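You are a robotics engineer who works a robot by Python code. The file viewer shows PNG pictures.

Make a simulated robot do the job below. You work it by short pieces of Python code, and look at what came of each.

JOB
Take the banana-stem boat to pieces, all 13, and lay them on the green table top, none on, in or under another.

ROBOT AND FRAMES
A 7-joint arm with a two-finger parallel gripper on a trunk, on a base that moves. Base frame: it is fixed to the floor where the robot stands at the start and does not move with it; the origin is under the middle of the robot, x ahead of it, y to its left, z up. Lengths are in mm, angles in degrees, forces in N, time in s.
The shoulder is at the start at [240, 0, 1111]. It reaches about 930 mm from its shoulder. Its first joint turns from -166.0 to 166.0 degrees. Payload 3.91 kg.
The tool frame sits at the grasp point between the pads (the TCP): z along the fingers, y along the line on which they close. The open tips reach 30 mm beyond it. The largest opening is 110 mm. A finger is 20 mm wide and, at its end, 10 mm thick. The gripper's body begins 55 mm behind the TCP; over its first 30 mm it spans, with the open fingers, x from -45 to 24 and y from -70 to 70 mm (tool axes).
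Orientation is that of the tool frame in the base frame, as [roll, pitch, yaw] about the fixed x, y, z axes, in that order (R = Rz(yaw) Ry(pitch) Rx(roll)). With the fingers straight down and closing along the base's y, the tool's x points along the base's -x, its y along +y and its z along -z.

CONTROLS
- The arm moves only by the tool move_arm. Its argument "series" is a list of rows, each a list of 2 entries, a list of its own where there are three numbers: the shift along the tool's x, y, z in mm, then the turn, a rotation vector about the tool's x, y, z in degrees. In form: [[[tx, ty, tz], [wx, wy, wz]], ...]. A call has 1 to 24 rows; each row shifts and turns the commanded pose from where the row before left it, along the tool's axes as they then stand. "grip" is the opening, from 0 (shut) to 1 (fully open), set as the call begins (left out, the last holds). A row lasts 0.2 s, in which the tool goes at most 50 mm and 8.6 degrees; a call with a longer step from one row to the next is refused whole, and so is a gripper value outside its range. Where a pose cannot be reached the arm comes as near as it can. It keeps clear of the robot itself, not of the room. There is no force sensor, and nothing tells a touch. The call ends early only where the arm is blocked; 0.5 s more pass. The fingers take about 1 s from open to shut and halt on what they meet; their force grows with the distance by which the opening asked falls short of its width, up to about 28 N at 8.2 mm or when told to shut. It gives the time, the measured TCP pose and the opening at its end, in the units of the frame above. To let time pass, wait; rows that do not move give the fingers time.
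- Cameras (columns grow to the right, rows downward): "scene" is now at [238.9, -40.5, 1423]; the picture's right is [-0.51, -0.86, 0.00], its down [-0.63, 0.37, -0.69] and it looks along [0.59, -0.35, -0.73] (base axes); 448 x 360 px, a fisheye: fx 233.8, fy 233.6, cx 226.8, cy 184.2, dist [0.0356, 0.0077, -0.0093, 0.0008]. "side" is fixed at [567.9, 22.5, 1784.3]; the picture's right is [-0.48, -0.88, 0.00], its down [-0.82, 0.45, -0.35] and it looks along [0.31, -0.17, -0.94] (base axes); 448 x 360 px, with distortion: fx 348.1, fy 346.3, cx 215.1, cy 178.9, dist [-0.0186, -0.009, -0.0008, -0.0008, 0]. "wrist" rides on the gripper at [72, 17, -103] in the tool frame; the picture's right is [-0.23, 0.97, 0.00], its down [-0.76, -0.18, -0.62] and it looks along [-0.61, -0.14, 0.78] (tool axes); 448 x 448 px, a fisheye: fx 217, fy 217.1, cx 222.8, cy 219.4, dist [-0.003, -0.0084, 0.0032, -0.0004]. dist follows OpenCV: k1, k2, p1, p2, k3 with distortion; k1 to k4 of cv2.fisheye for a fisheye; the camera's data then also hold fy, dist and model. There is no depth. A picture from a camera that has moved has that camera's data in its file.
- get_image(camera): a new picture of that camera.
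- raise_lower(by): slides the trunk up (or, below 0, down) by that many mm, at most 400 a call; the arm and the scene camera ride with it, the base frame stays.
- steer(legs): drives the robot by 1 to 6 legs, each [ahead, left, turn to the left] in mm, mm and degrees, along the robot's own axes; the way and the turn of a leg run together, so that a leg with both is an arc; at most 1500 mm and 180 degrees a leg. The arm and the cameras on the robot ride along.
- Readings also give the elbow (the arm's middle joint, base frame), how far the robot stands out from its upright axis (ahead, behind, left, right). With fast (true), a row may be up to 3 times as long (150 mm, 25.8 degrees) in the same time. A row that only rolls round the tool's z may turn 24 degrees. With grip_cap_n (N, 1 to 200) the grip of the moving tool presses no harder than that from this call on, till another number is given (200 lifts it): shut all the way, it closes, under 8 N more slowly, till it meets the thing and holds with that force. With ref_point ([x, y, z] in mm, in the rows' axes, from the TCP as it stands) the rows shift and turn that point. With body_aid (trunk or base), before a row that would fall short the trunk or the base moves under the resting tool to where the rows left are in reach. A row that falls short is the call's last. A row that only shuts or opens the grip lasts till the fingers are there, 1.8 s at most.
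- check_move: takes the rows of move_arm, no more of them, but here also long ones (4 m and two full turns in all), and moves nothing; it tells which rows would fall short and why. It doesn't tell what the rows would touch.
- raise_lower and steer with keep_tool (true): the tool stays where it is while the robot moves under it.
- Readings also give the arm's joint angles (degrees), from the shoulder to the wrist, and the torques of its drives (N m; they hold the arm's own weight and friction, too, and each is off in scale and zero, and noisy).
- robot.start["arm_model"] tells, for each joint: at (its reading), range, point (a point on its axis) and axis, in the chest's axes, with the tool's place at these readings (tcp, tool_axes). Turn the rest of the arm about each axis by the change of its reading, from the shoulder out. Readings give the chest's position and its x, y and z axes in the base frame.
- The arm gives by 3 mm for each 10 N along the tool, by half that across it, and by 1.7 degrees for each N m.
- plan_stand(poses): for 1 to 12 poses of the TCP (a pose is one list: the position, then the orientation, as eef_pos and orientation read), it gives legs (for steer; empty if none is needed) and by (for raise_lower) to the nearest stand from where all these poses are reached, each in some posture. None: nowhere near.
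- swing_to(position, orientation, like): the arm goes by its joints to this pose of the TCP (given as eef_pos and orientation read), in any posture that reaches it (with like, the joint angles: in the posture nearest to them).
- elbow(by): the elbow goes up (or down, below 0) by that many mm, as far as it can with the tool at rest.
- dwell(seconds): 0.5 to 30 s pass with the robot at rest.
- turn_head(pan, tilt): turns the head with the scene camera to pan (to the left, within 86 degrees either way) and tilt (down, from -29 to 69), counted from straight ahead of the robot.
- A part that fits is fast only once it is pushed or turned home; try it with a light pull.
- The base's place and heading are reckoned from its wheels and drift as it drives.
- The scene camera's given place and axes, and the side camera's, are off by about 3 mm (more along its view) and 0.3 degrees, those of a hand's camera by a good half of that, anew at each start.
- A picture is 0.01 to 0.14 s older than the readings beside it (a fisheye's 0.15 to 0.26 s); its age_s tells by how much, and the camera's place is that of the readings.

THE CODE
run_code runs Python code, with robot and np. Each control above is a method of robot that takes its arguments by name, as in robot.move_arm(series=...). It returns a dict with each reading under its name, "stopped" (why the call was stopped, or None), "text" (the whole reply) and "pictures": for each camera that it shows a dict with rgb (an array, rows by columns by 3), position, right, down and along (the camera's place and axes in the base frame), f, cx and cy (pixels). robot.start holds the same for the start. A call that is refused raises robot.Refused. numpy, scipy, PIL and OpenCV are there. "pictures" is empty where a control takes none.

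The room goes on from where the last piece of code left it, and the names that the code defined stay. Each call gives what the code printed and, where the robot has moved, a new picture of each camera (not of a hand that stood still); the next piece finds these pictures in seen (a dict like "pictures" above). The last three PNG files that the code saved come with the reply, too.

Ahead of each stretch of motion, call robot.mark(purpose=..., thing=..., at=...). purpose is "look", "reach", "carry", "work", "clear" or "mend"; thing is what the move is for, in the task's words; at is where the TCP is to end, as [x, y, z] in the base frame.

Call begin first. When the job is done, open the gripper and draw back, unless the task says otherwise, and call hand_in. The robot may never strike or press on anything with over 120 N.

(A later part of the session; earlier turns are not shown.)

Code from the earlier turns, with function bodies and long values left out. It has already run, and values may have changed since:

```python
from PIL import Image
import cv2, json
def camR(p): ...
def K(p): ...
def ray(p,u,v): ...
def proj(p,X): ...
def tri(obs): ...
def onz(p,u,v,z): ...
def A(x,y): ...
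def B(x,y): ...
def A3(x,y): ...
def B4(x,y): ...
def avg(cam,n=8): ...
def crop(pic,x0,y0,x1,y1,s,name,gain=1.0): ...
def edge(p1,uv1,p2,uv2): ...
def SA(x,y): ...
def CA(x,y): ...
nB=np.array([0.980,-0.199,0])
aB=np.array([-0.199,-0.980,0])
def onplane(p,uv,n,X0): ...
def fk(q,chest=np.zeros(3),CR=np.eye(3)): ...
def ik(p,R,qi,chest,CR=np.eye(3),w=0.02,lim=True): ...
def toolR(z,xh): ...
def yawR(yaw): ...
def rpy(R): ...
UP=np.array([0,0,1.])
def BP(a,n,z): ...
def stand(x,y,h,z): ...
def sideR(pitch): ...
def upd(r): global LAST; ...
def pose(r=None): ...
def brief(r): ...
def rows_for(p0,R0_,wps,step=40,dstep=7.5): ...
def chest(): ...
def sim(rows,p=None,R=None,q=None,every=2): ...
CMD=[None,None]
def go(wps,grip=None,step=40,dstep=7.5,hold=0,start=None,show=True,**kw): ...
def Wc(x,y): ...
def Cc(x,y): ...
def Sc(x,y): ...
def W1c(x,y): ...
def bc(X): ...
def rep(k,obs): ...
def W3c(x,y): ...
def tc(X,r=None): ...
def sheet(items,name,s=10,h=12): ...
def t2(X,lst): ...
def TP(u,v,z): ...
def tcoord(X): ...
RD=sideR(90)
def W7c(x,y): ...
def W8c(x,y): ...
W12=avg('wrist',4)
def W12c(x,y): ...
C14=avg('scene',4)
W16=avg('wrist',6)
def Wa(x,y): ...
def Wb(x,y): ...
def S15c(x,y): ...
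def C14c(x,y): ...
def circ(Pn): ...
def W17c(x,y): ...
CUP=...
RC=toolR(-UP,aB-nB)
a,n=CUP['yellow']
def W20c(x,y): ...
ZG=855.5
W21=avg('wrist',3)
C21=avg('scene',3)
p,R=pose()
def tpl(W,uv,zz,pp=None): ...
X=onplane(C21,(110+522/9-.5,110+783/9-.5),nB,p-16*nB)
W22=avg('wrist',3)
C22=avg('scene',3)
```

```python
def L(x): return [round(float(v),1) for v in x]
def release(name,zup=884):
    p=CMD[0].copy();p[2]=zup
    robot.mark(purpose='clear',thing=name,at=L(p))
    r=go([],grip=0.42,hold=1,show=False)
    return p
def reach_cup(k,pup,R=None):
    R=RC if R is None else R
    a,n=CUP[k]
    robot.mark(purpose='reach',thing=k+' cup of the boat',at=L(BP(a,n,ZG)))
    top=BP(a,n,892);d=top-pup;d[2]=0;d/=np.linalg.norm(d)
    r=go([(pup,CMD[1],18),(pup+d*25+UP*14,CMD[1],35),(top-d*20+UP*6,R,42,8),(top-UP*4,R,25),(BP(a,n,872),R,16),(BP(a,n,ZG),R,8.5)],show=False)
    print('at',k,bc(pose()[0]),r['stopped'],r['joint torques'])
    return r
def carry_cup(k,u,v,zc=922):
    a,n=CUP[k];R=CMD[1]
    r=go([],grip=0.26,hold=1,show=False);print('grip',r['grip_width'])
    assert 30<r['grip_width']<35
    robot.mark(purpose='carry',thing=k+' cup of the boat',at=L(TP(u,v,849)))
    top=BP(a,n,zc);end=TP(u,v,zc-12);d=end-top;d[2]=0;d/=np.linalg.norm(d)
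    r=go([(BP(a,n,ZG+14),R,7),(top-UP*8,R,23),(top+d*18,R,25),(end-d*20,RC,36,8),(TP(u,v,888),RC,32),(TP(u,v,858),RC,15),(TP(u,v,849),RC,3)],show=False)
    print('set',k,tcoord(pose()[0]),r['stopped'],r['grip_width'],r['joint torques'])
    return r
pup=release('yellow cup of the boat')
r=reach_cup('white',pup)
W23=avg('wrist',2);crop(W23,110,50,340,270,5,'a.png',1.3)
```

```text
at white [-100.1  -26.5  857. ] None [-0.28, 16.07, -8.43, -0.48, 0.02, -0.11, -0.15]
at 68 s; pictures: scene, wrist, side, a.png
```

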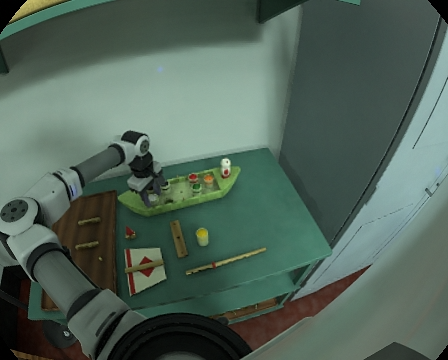

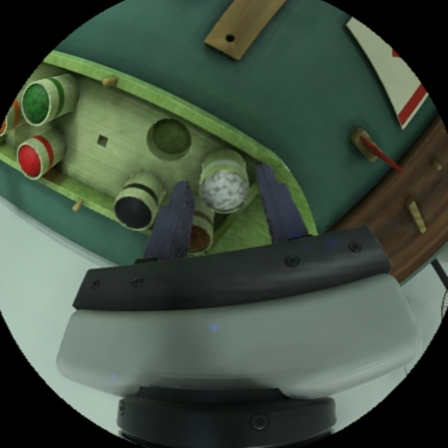

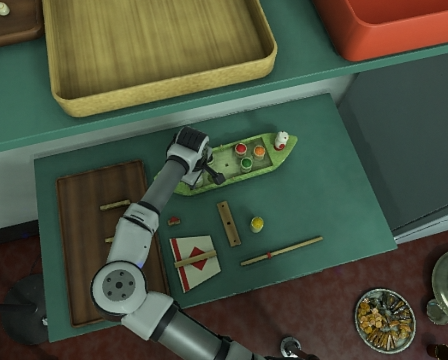

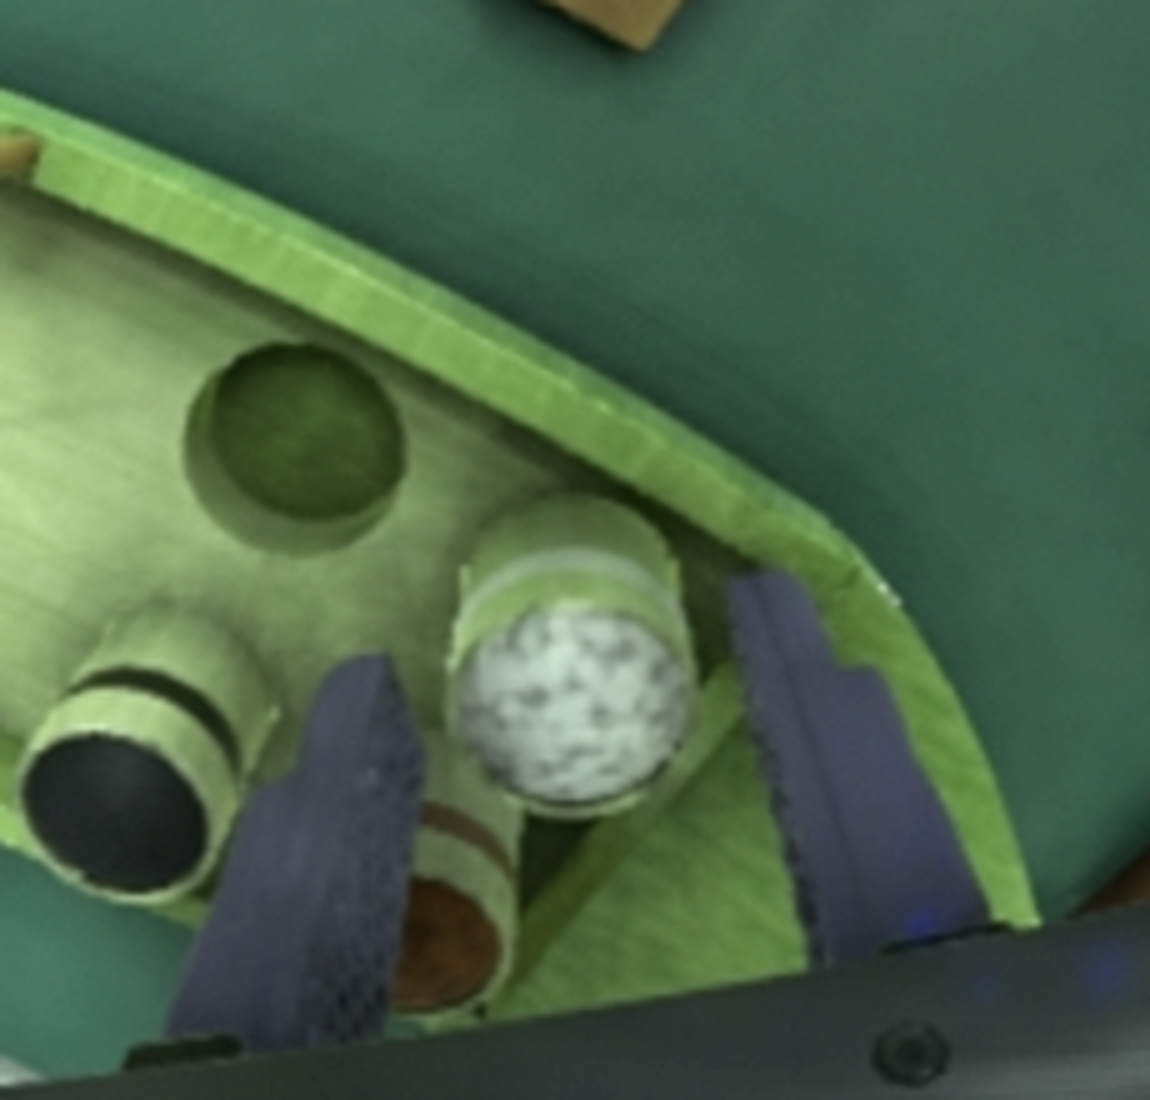

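```python
r=carry_cup('white',735,80)
W24=avg('wrist',2);crop(W24,110,50,340,270,4,'a.png',1.3)
```

```text
grip 32.9
set white [735.8  81.9 849.3] None 32.9 [0.48, 12.35, -6.93, 0.06, -0.04, -0.13, -0.15]
at 73 s; pictures: scene, wrist, side, a.png
```

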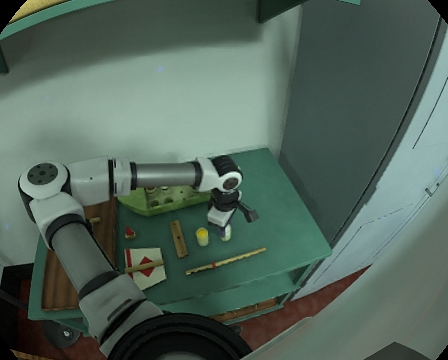

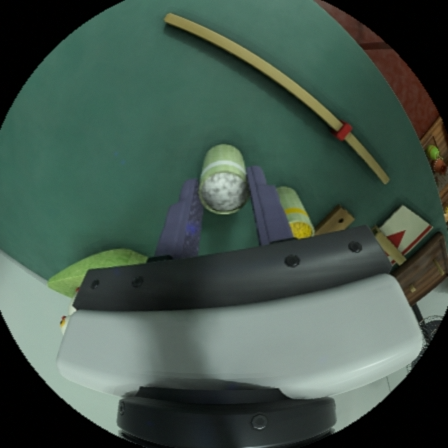

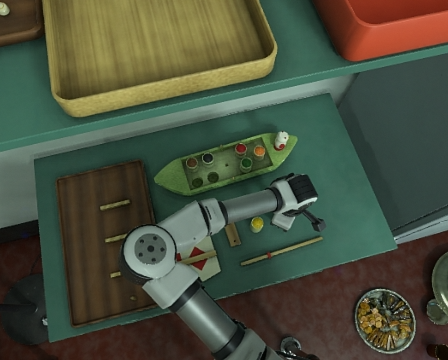

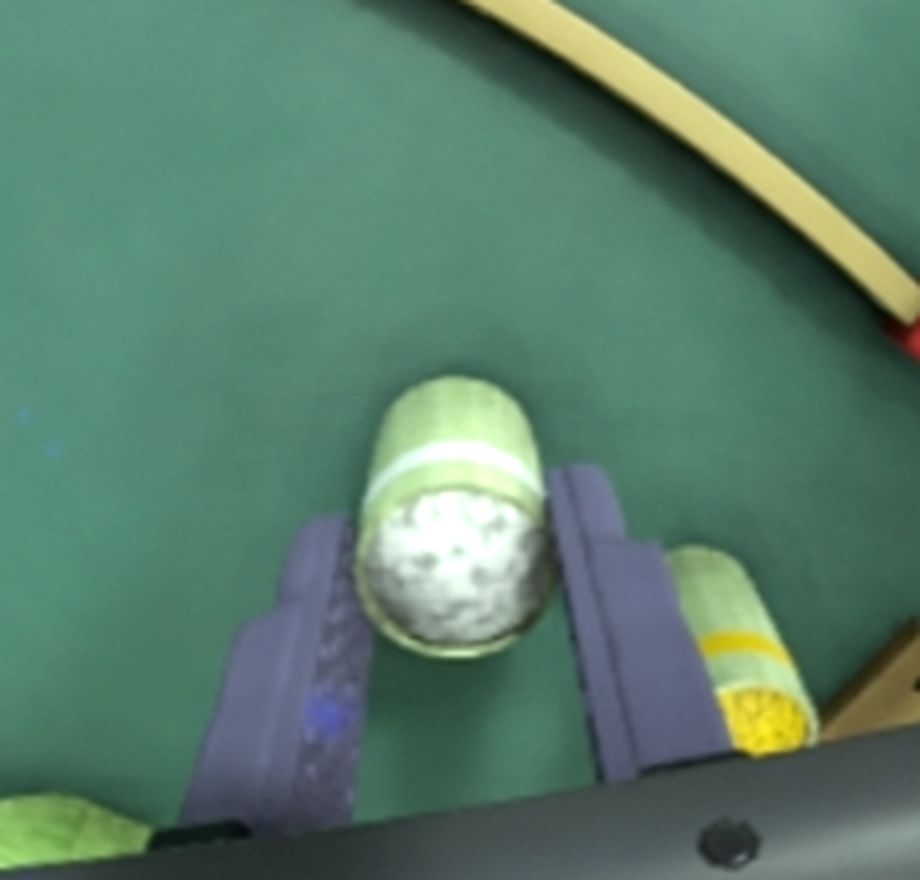

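```python
ZP=848.0
def carry_cup(k,u,v,zc=922):
    a,n=CUP[k];R=CMD[1]
    r=go([],grip=0.26,hold=1,show=False);print('grip',r['grip_width'])
    assert 30<r['grip_width']<35
    robot.mark(purpose='carry',thing=k+' cup of the boat',at=L(TP(u,v,ZP)))
    top=BP(a,n,zc);end=TP(u,v,zc-12);d=end-top;d[2]=0;d/=np.linalg.norm(d)
    r=go([(BP(a,n,ZG+14),R,7),(top-UP*8,R,23),(top+d*18,R,25),(end-d*20,RC,36,8),(TP(u,v,888),RC,32),(TP(u,v,858),RC,15),(TP(u,v,ZP),RC,3.4)],show=False)
    print('set',k,tcoord(pose()[0]),r['stopped'],r['grip_width'],r['joint torques'])
    return r
pup=release('white cup of the boat')
r=reach_cup('brown',pup)
W=avg('wrist',2);crop(W,110,50,340,270,4,'a.png',1.3)
```

```text
at brown [-99.5  24.6 855.4] None [-0.3, 17.75, -8.15, -0.68, 0.0, -0.09, -0.15]
at 77 s; pictures: scene, wrist, side, a.png
```

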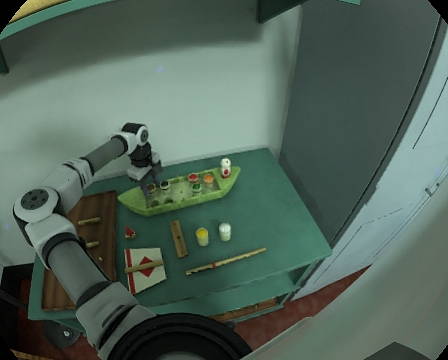

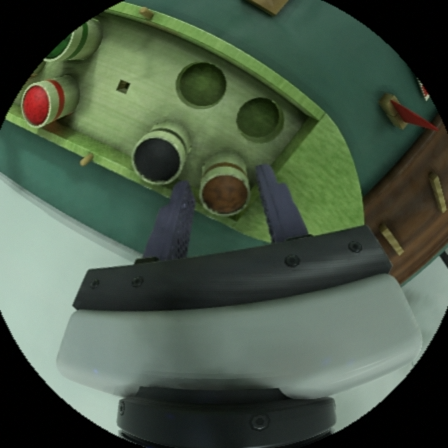

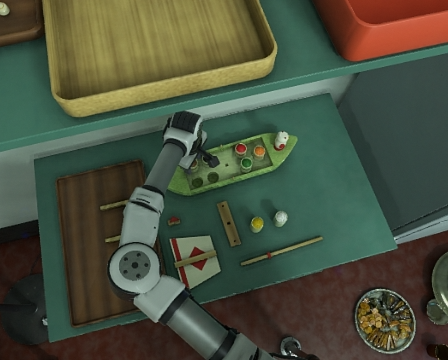

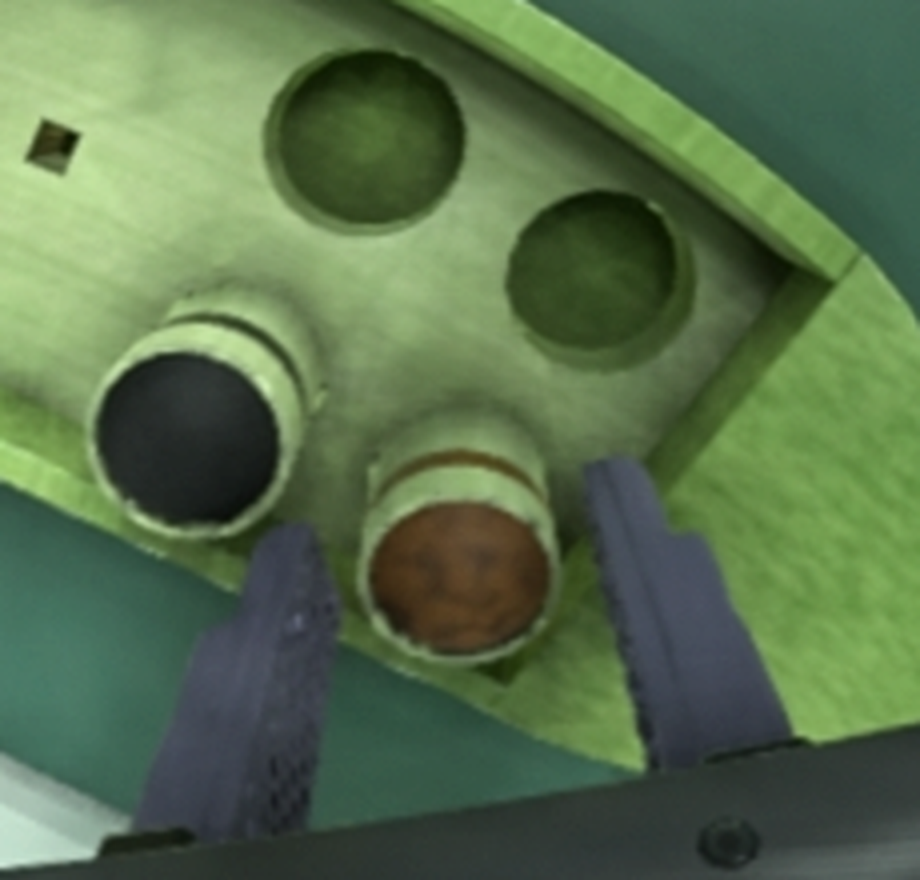

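```python
r=carry_cup('brown',735,150)
W=avg('wrist',2);crop(W,110,50,340,270,4,'a.png',1.3)
```

```text
grip 32.9
set brown [734.8 149.6 848.7] None 32.9 [0.62, 11.91, -6.81, -0.64, 0.11, -0.12, -0.07]
at 83 s; pictures: scene, wrist, side, a.png
```

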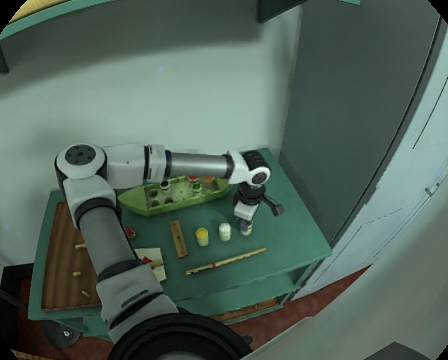

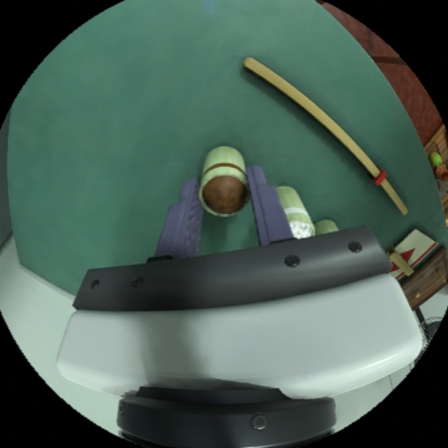

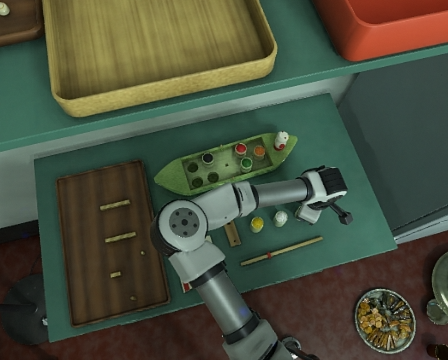

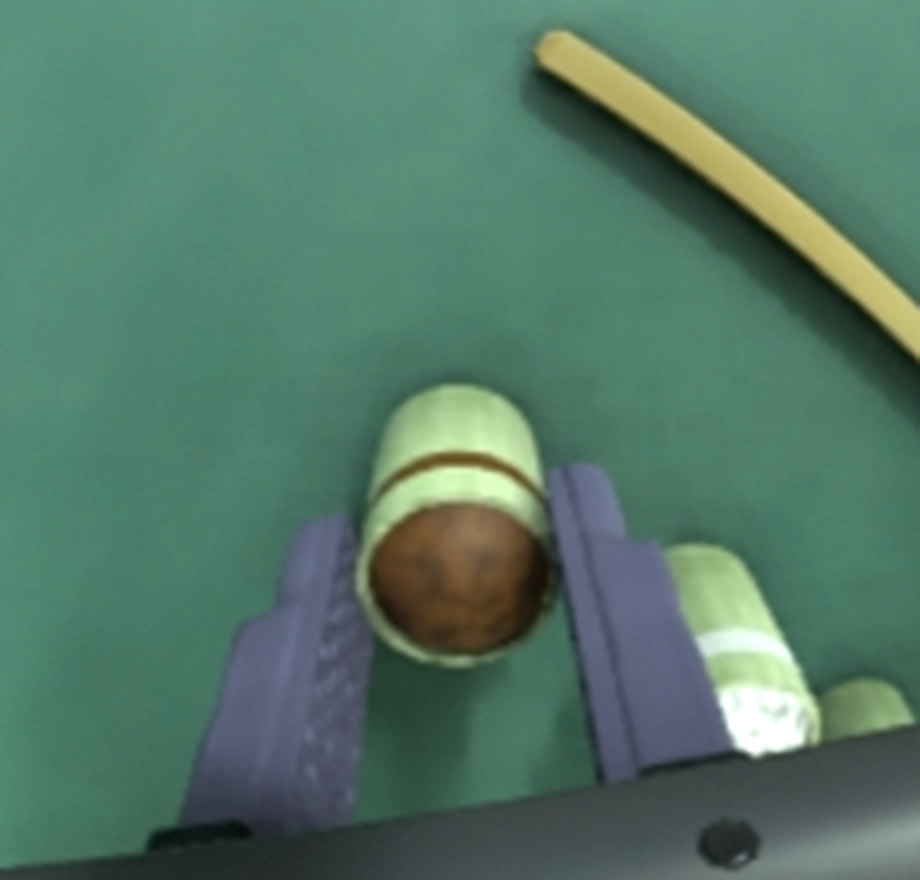

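```python
pup=release('brown cup of the boat')
r=reach_cup('black',pup)
W=avg('wrist',2);crop(W,110,50,340,270,4,'a.png',1.3)
```

```text
at black [-50.8  25.2 855.8] None [-0.19, 18.03, -8.06, -0.54, -0.03, -0.05, -0.15]
at 87 s; pictures: scene, wrist, side, a.png
```

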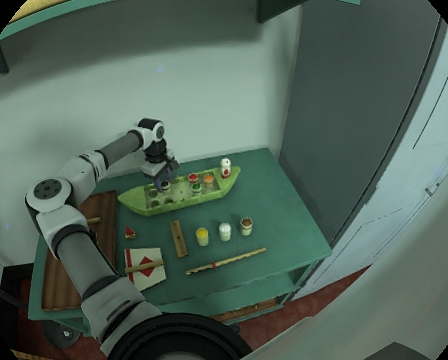

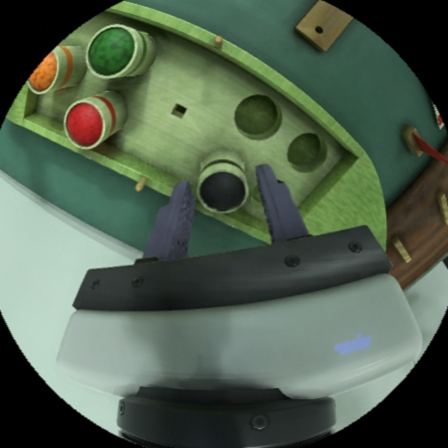

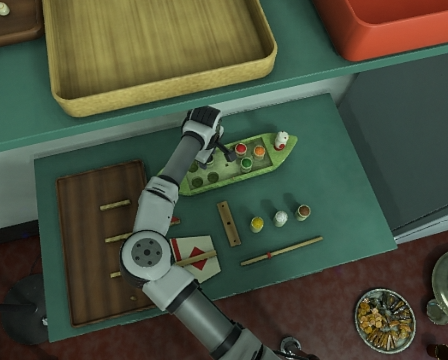

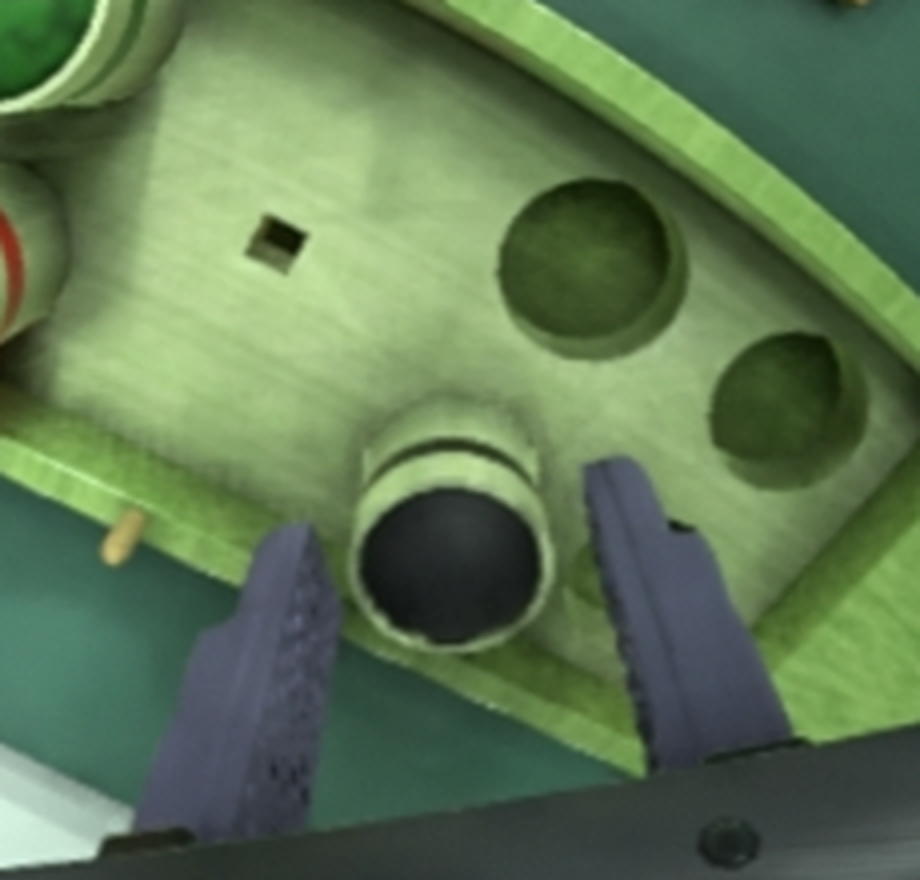

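```python
r=carry_cup('black',812,10)
W=avg('wrist',2);crop(W,110,50,340,270,4,'a.png',1.3)
```

```text
grip 33.1
set black [810.9  11.4 851.1] None 33.1 [0.58, 12.1, -6.49, -0.8, 0.08, -0.2, -0.09]
at 91 s; pictures: scene, wrist, side, a.png
```

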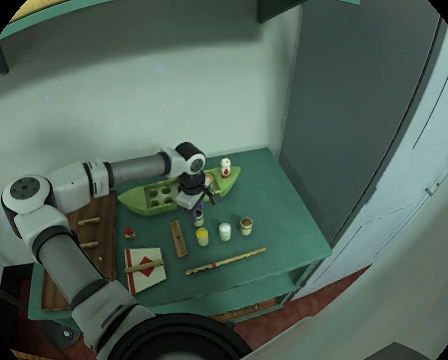

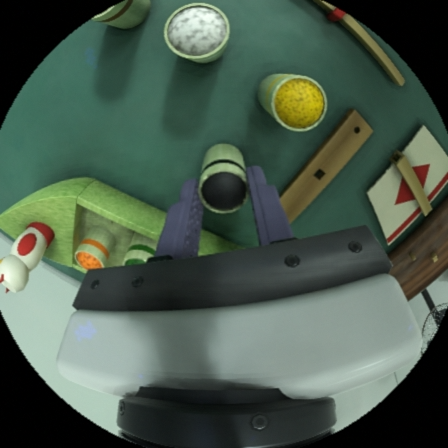

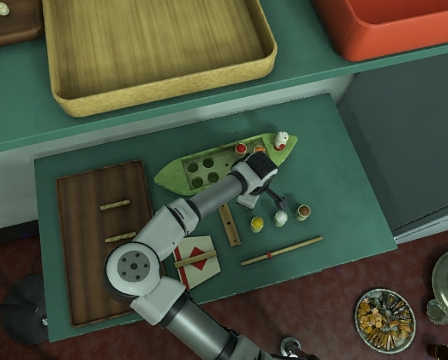

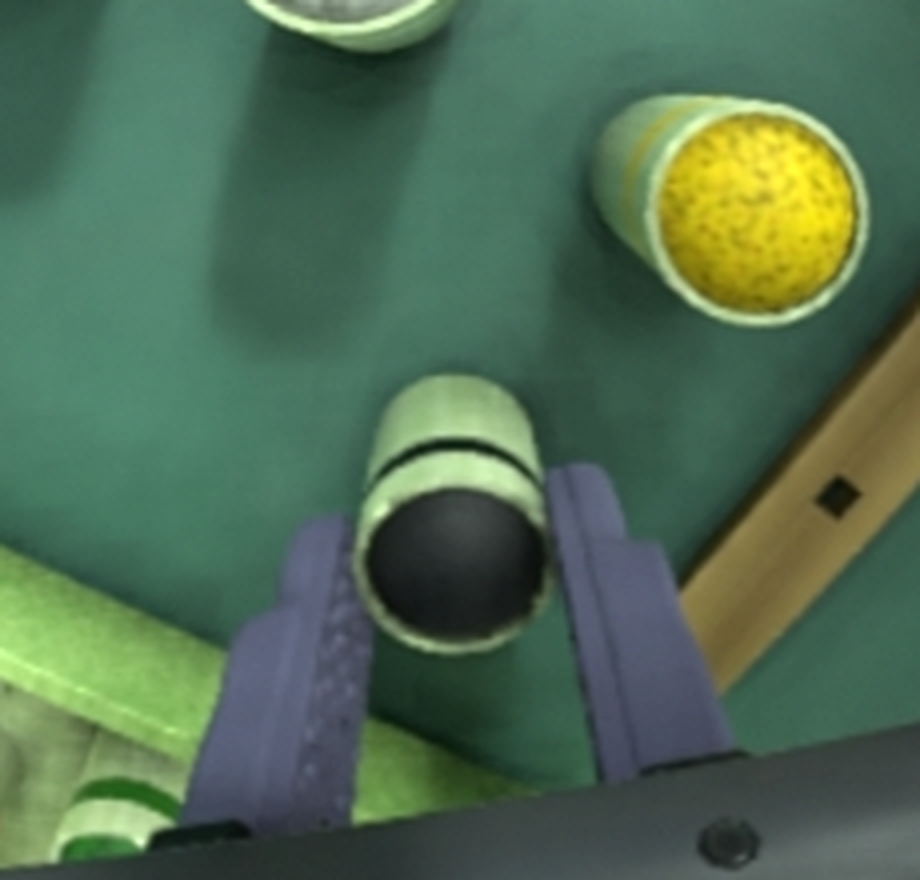

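```python
pup=release('black cup of the boat')
r=reach_cup('red',pup)
W25=avg('wrist',3);crop(W25,40,20,340,270,4,'a.png',1.3)
```

```text
at red [ 53.9  23.9 856.5] None [-0.09, 18.2, -8.05, -0.83, -0.01, -0.1, -0.13]
at 95 s; pictures: scene, wrist, side, a.png
```

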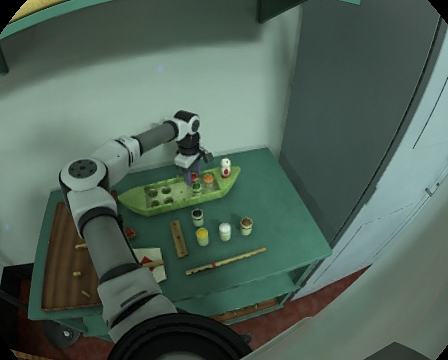

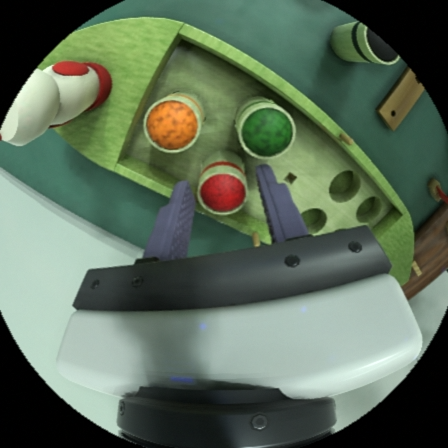

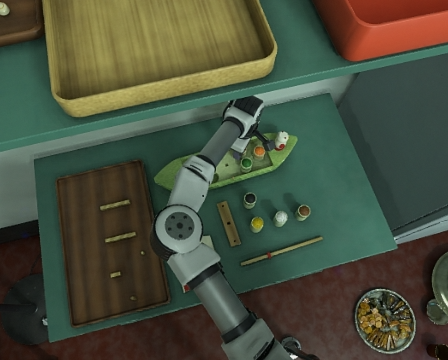

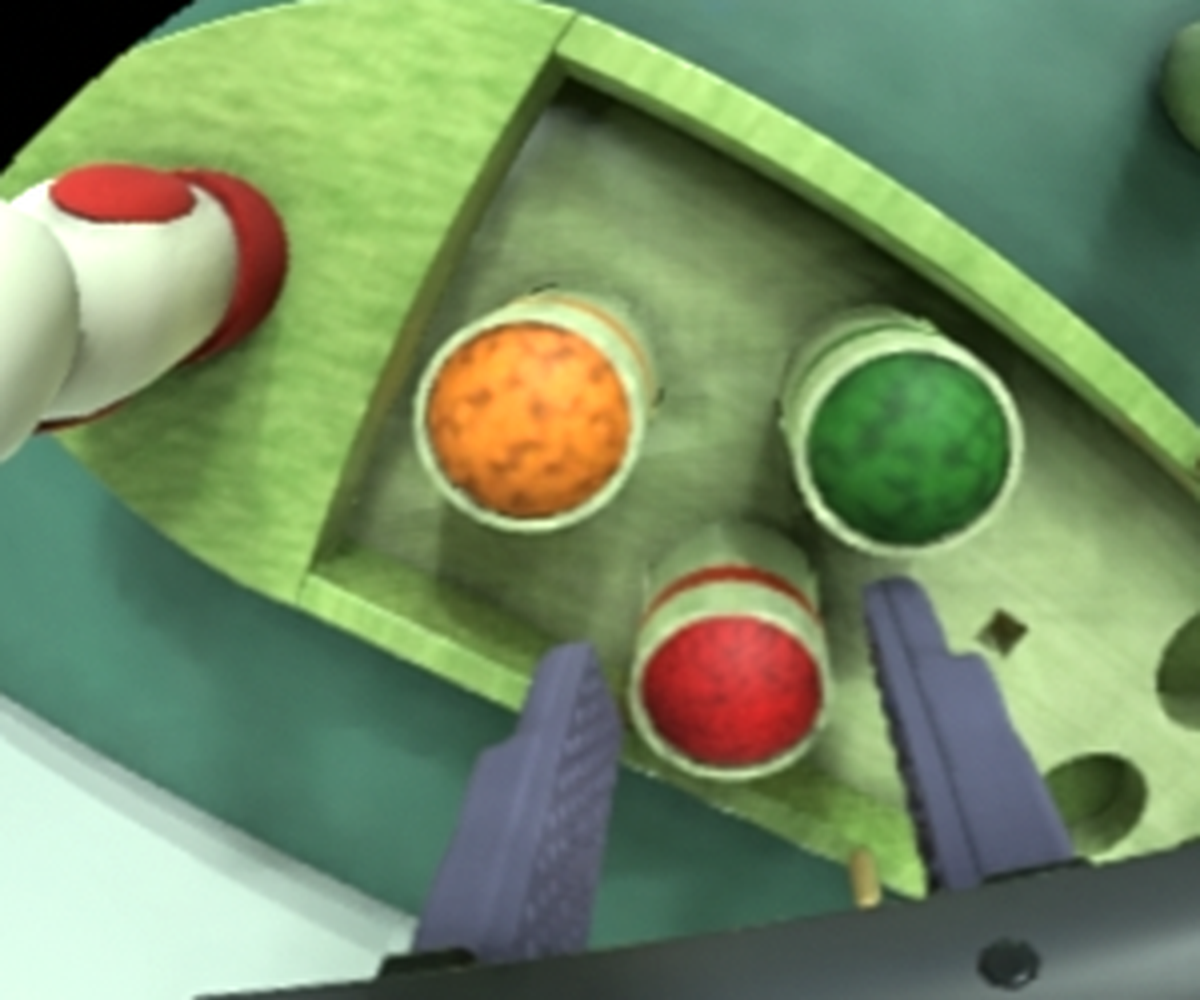

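```python
ZP=849.0
r=carry_cup('red',812,80,zc=930)
W26=avg('wrist',3);crop(W26,0,50,340,330,3,'a.png',1.3)
```

```text
grip 32.6
set red [812.8  78.9 850.2] None 32.6 [-0.13, 13.78, -8.0, -0.39, 0.03, 0.0, -0.1]
at 99 s; pictures: scene, wrist, side, a.png
```

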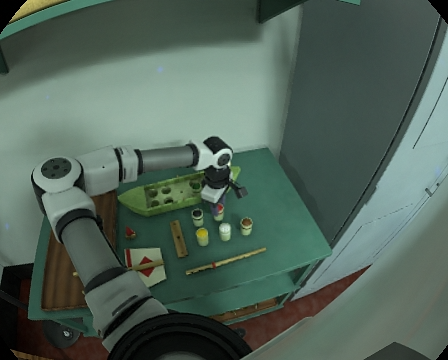

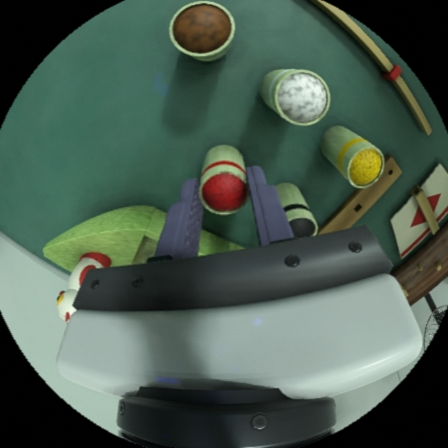

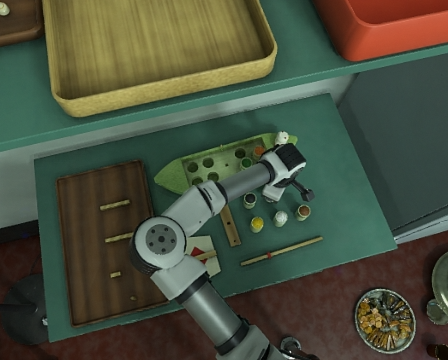

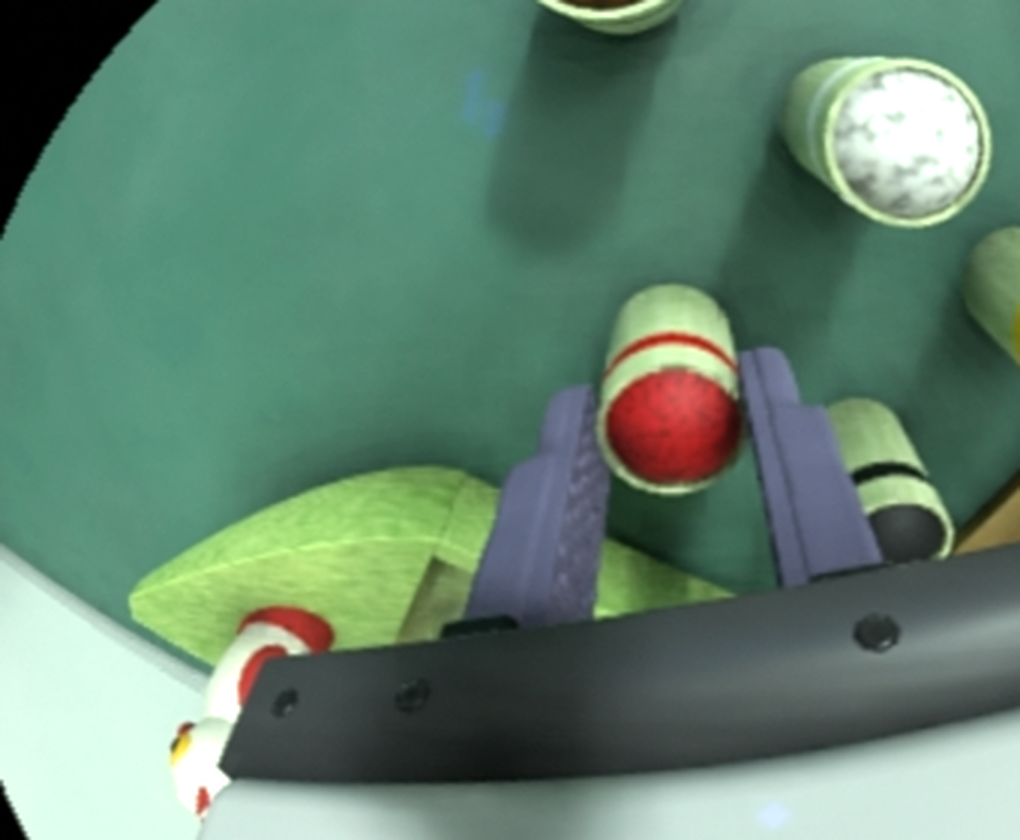

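```python
pup=release('red cup of the boat')
RG=toolR(-UP,aB*np.cos(np.radians(25))-nB*np.sin(np.radians(25)))
r=reach_cup('green',pup,RG)
W27=avg('wrist',3);crop(W27,40,0,340,270,4,'a.png',1.3)
```

```text
at green [ 52.7 -24.3 854.1] None [0.06, 16.66, -8.02, -0.79, 0.01, -0.09, -0.17]
at 103 s; pictures: scene, wrist, side, a.png
```

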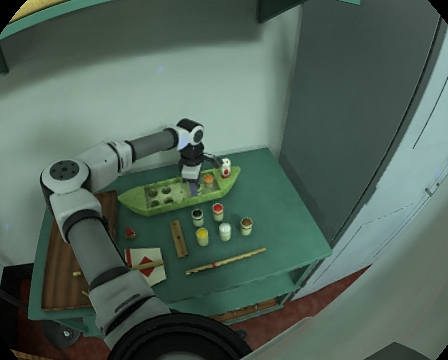

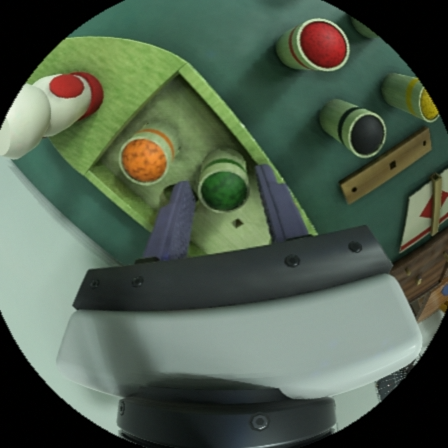

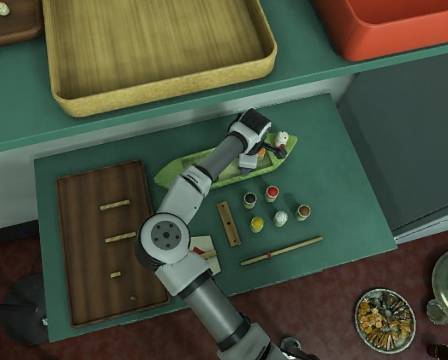

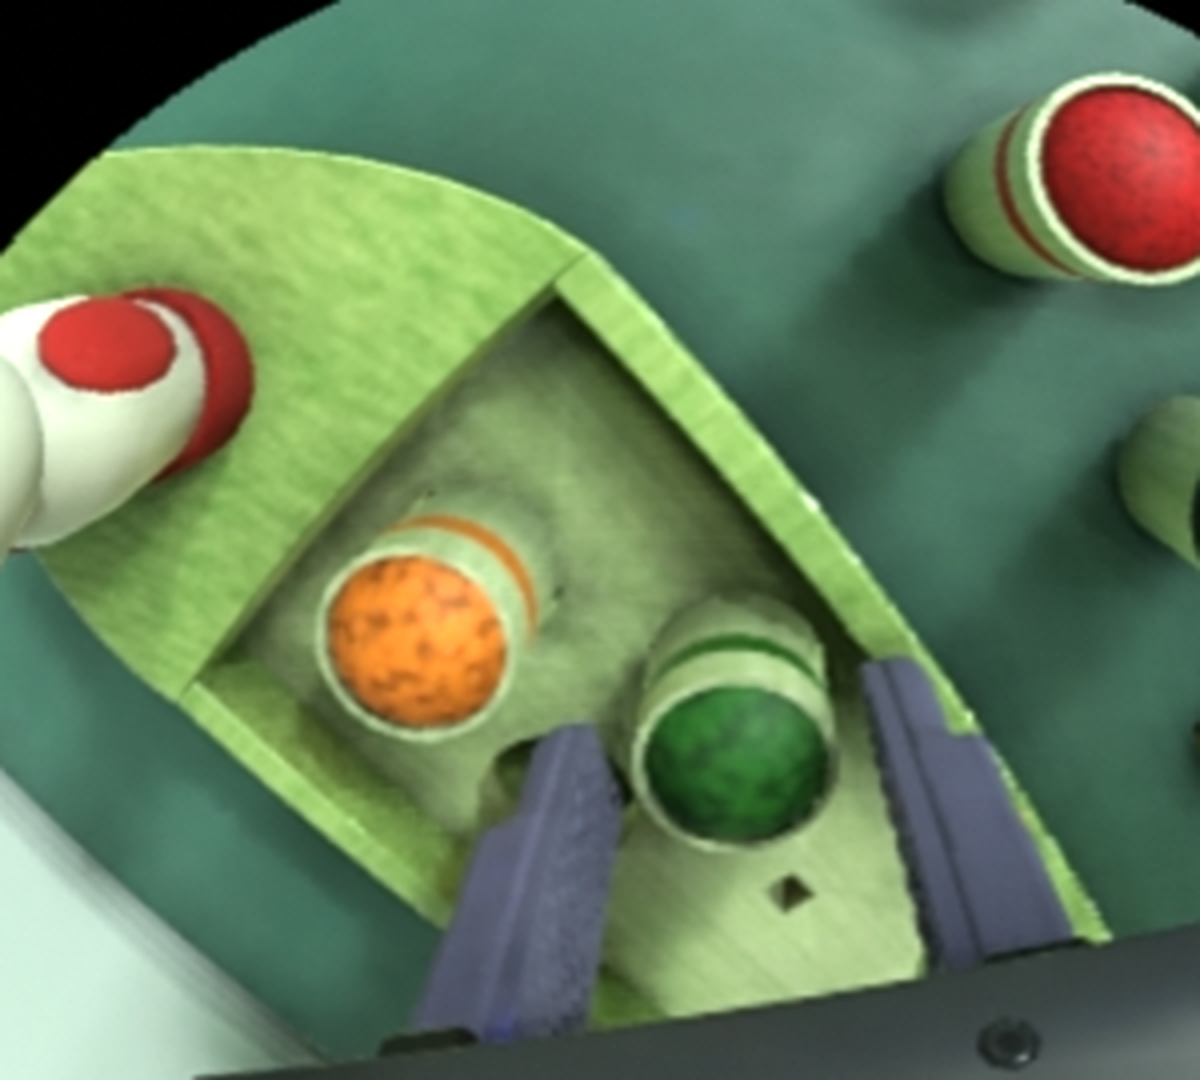

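```python
ZP=848.3
r=carry_cup('green',812,150,zc=926)
W28=avg('wrist',3)
def around(p,X,h=45,s=5):
    u,v=proj(p,X)[0];x0,y0=int(u)-h,int(v)-h
    im=np.array(Image.fromarray(p['rgb']).crop((x0,y0,x0+2*h,y0+2*h)).resize((2*h*s,2*h*s),Image.LANCZOS)).copy()
    return im,x0,y0
def overlay(p,X,curves,h,s):
    im,x0,y0=around(p,X,h,s)
    for c in curves:
        q=(proj(p,c)+.5-[x0,y0])*s
        cv2.polylines(im,[q.round().astype(np.int32)],False,(255,0,255),1)
    return im
def ring(a,n,z,r): t=np.linspace(0,2*np.pi,40);return np.array([BP(a+r*np.cos(x),n+r*np.sin(x),z) for x in t])
Xb=BP(166,0,875)
cur=[ring(166,0,842,16),ring(166,0,870,15),ring(166,0,900,15),np.array([BP(166,0,830),BP(166,0,920)])]
ims=[overlay(W25,Xb,cur,72,3),overlay(W27,Xb,cur,72,3),overlay(W16,Xb,cur,36,6),overlay(W22,Xb,cur,36,6),overlay(W12,Xb,cur,36,6),overlay(C14,Xb,cur,18,12)]
Image.fromarray(np.vstack([np.hstack(ims[:3]),np.hstack(ims[3:])])).save('a.png')
```

```text
grip 32.7
set green [813.3 149.7 850.3] None 32.7 [0.51, 14.34, -8.0, -0.67, 0.0, -0.13, -0.14]
at 107 s; pictures: scene, wrist, side, a.png
```

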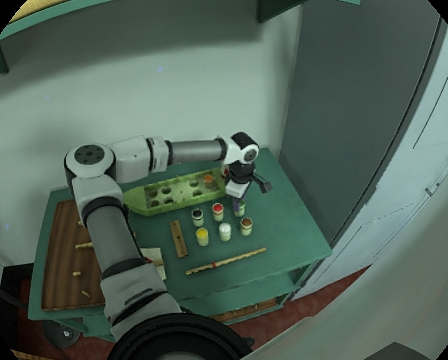

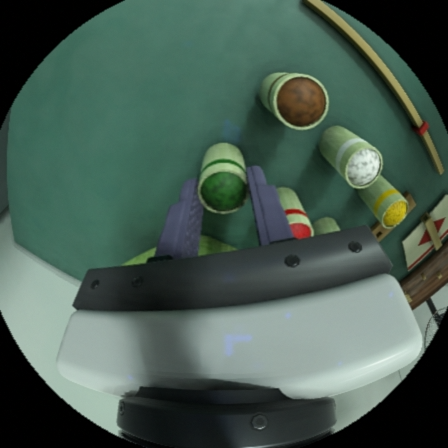

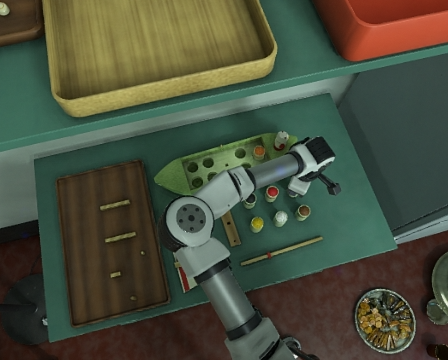

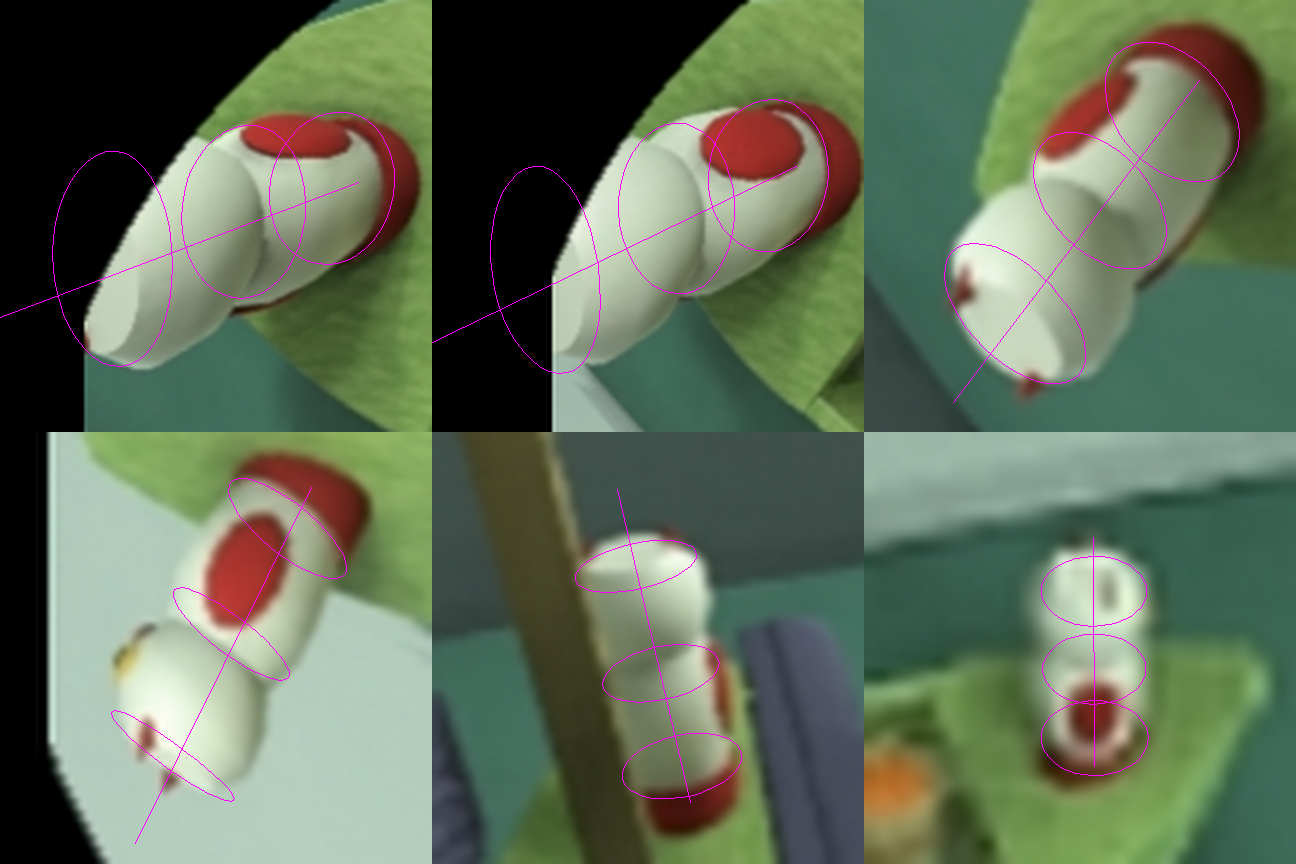

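```python
def ov(p,h,s,x,y):
    u,v=proj(p,Xb)[0];return (int(u)-h+x/s-.5,int(v)-h+y/s-.5)
rep('head',[(W16,ov(W16,36,6,1043-864,281)),(W22,ov(W22,36,6,192,703-432)),(W12,ov(W12,36,6,648-432,597-432))])
rep('wing',[(W27,ov(W27,72,3,752-432,144)),(W22,ov(W22,36,6,246,570-432)),(W25,ov(W25,72,3,296,135))])
robot.mark(purpose='clear',thing='green cup of the boat',at=L(TP(812,150,890)))
r=go([],grip=0.46,hold=1,show=False)
robot.mark(purpose='reach',thing='bird figure of the boat',at=L(BP(165,-0.5,880)))
r=go([(TP(812,150,886),RC,19),(TP(835,149,935),yawR(228),30,8),(BP(165,-0.5,950),RD,30,8),(BP(165,-0.5,938),RD,12)])
W29=avg('wrist',3);crop(W29,130,80,320,270,5,'a.png',1.1);print(bc(pose()[0]))
```

```text
head           [ 883.1 -370.3  889.2] boat [167.2  -0.1 889.2] [1.4 1.2 1.1]
wing           [ 870.8 -365.   860. ] boat [164.4 -13.3 860. ] [1.8 0.1 1.9]
{'stopped': None, 'time_s': 110.2, 'eef_pos': [885.9, -369.1, 936.9], 'orientation': [179.9, -0.2, -101.1], 'grip_width': 50.6, 'joint angles': [-1.9, 103.0, 103.3, 72.4, 73.2, 81.6, 33.5], 'joint torques': [-0.2, 18.54, -7.69, -1.69, 0.04, -0.15, -0.1], 'elbow': [718.4, -49.4, 1183.5], 'chest position': [265.6, -30.3, 1109.8]}
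err [ 2.7 -1.  -1.1] [-0.2  0.1  0.4]
[165.4   2.4 936.9]
at 110 s; pictures: scene, wrist, side, a.png
```

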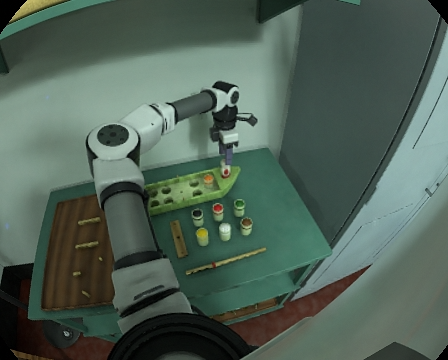

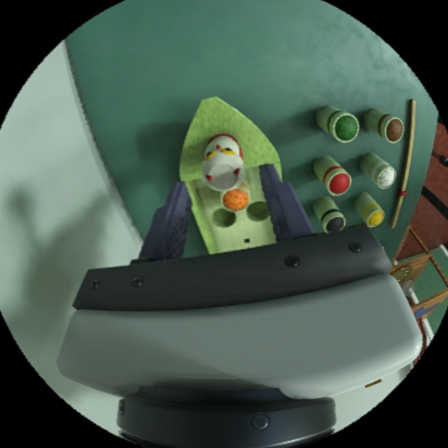

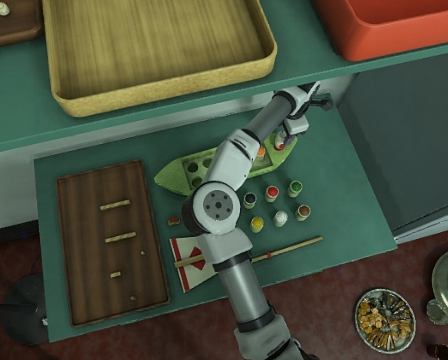

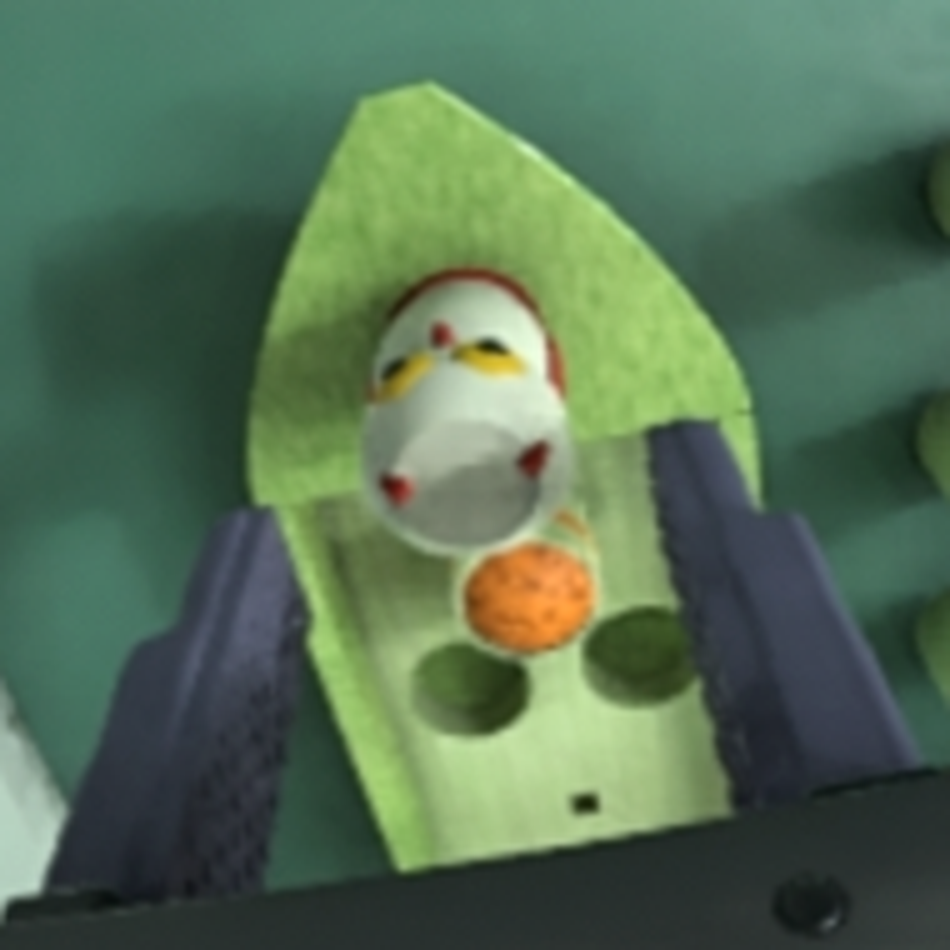

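```python
def W29c(x,y): return (130+x/5-.5,80+y/5-.5)
for z in (899,902,905):
    c,rr=circ([bc(onz(W29,*W29c(*uv),z))[:2] for uv in [(387,490),(465,420),(545,475),(470,548),(410,440),(520,530)]]);print(z,c,2*rr,tc(BP(c[0],c[1],z)))
rep('head',[(W29,W29c(466,455)),(W22,ov(W22,36,6,192,703-432)),(W16,ov(W16,36,6,1043-864,281))])
pb=BP(166,0.5,880)
r=go([(BP(166,0.5,900),RD,13),(pb,RD,10)]);print(bc(pose()[0]))
W30=avg('wrist',3);crop(W30,130,80,320,270,5,'a.png',1.2)
```

```text
899 [166.5   1.2] 22.065064508507934 [ 0.9  1.1 37.9]
902 [168.    0.9] 21.598243679693198 [ 2.4  1.4 34.9]
905 [169.5   0.5] 21.131422850881467 [ 3.9  1.8 31.9]
head           [ 884.4 -370.6  888.4] boat [167.2   1.2 888.4] [0.8 0.9 1. ]
{'stopped': None, 'time_s': 111.6, 'eef_pos': [885.2, -367.2, 880.8], 'orientation': [179.9, -0.3, -101.3], 'grip_width': 50.6, 'joint angles': [-1.6, 99.9, 107.5, 73.4, 74.9, 76.3, 32.9], 'joint torques': [0.16, 18.44, -7.88, -1.76, 0.01, -0.16, -0.08], 'elbow': [723.3, -49.1, 1160.5], 'chest position': [264.2, -30.3, 1109.5]}
err [1.2 2.1 0.8] [-0.3  0.2  0.2]
[163.7   1.3 880.8]
at 112 s; pictures: scene, wrist, side, a.png
```

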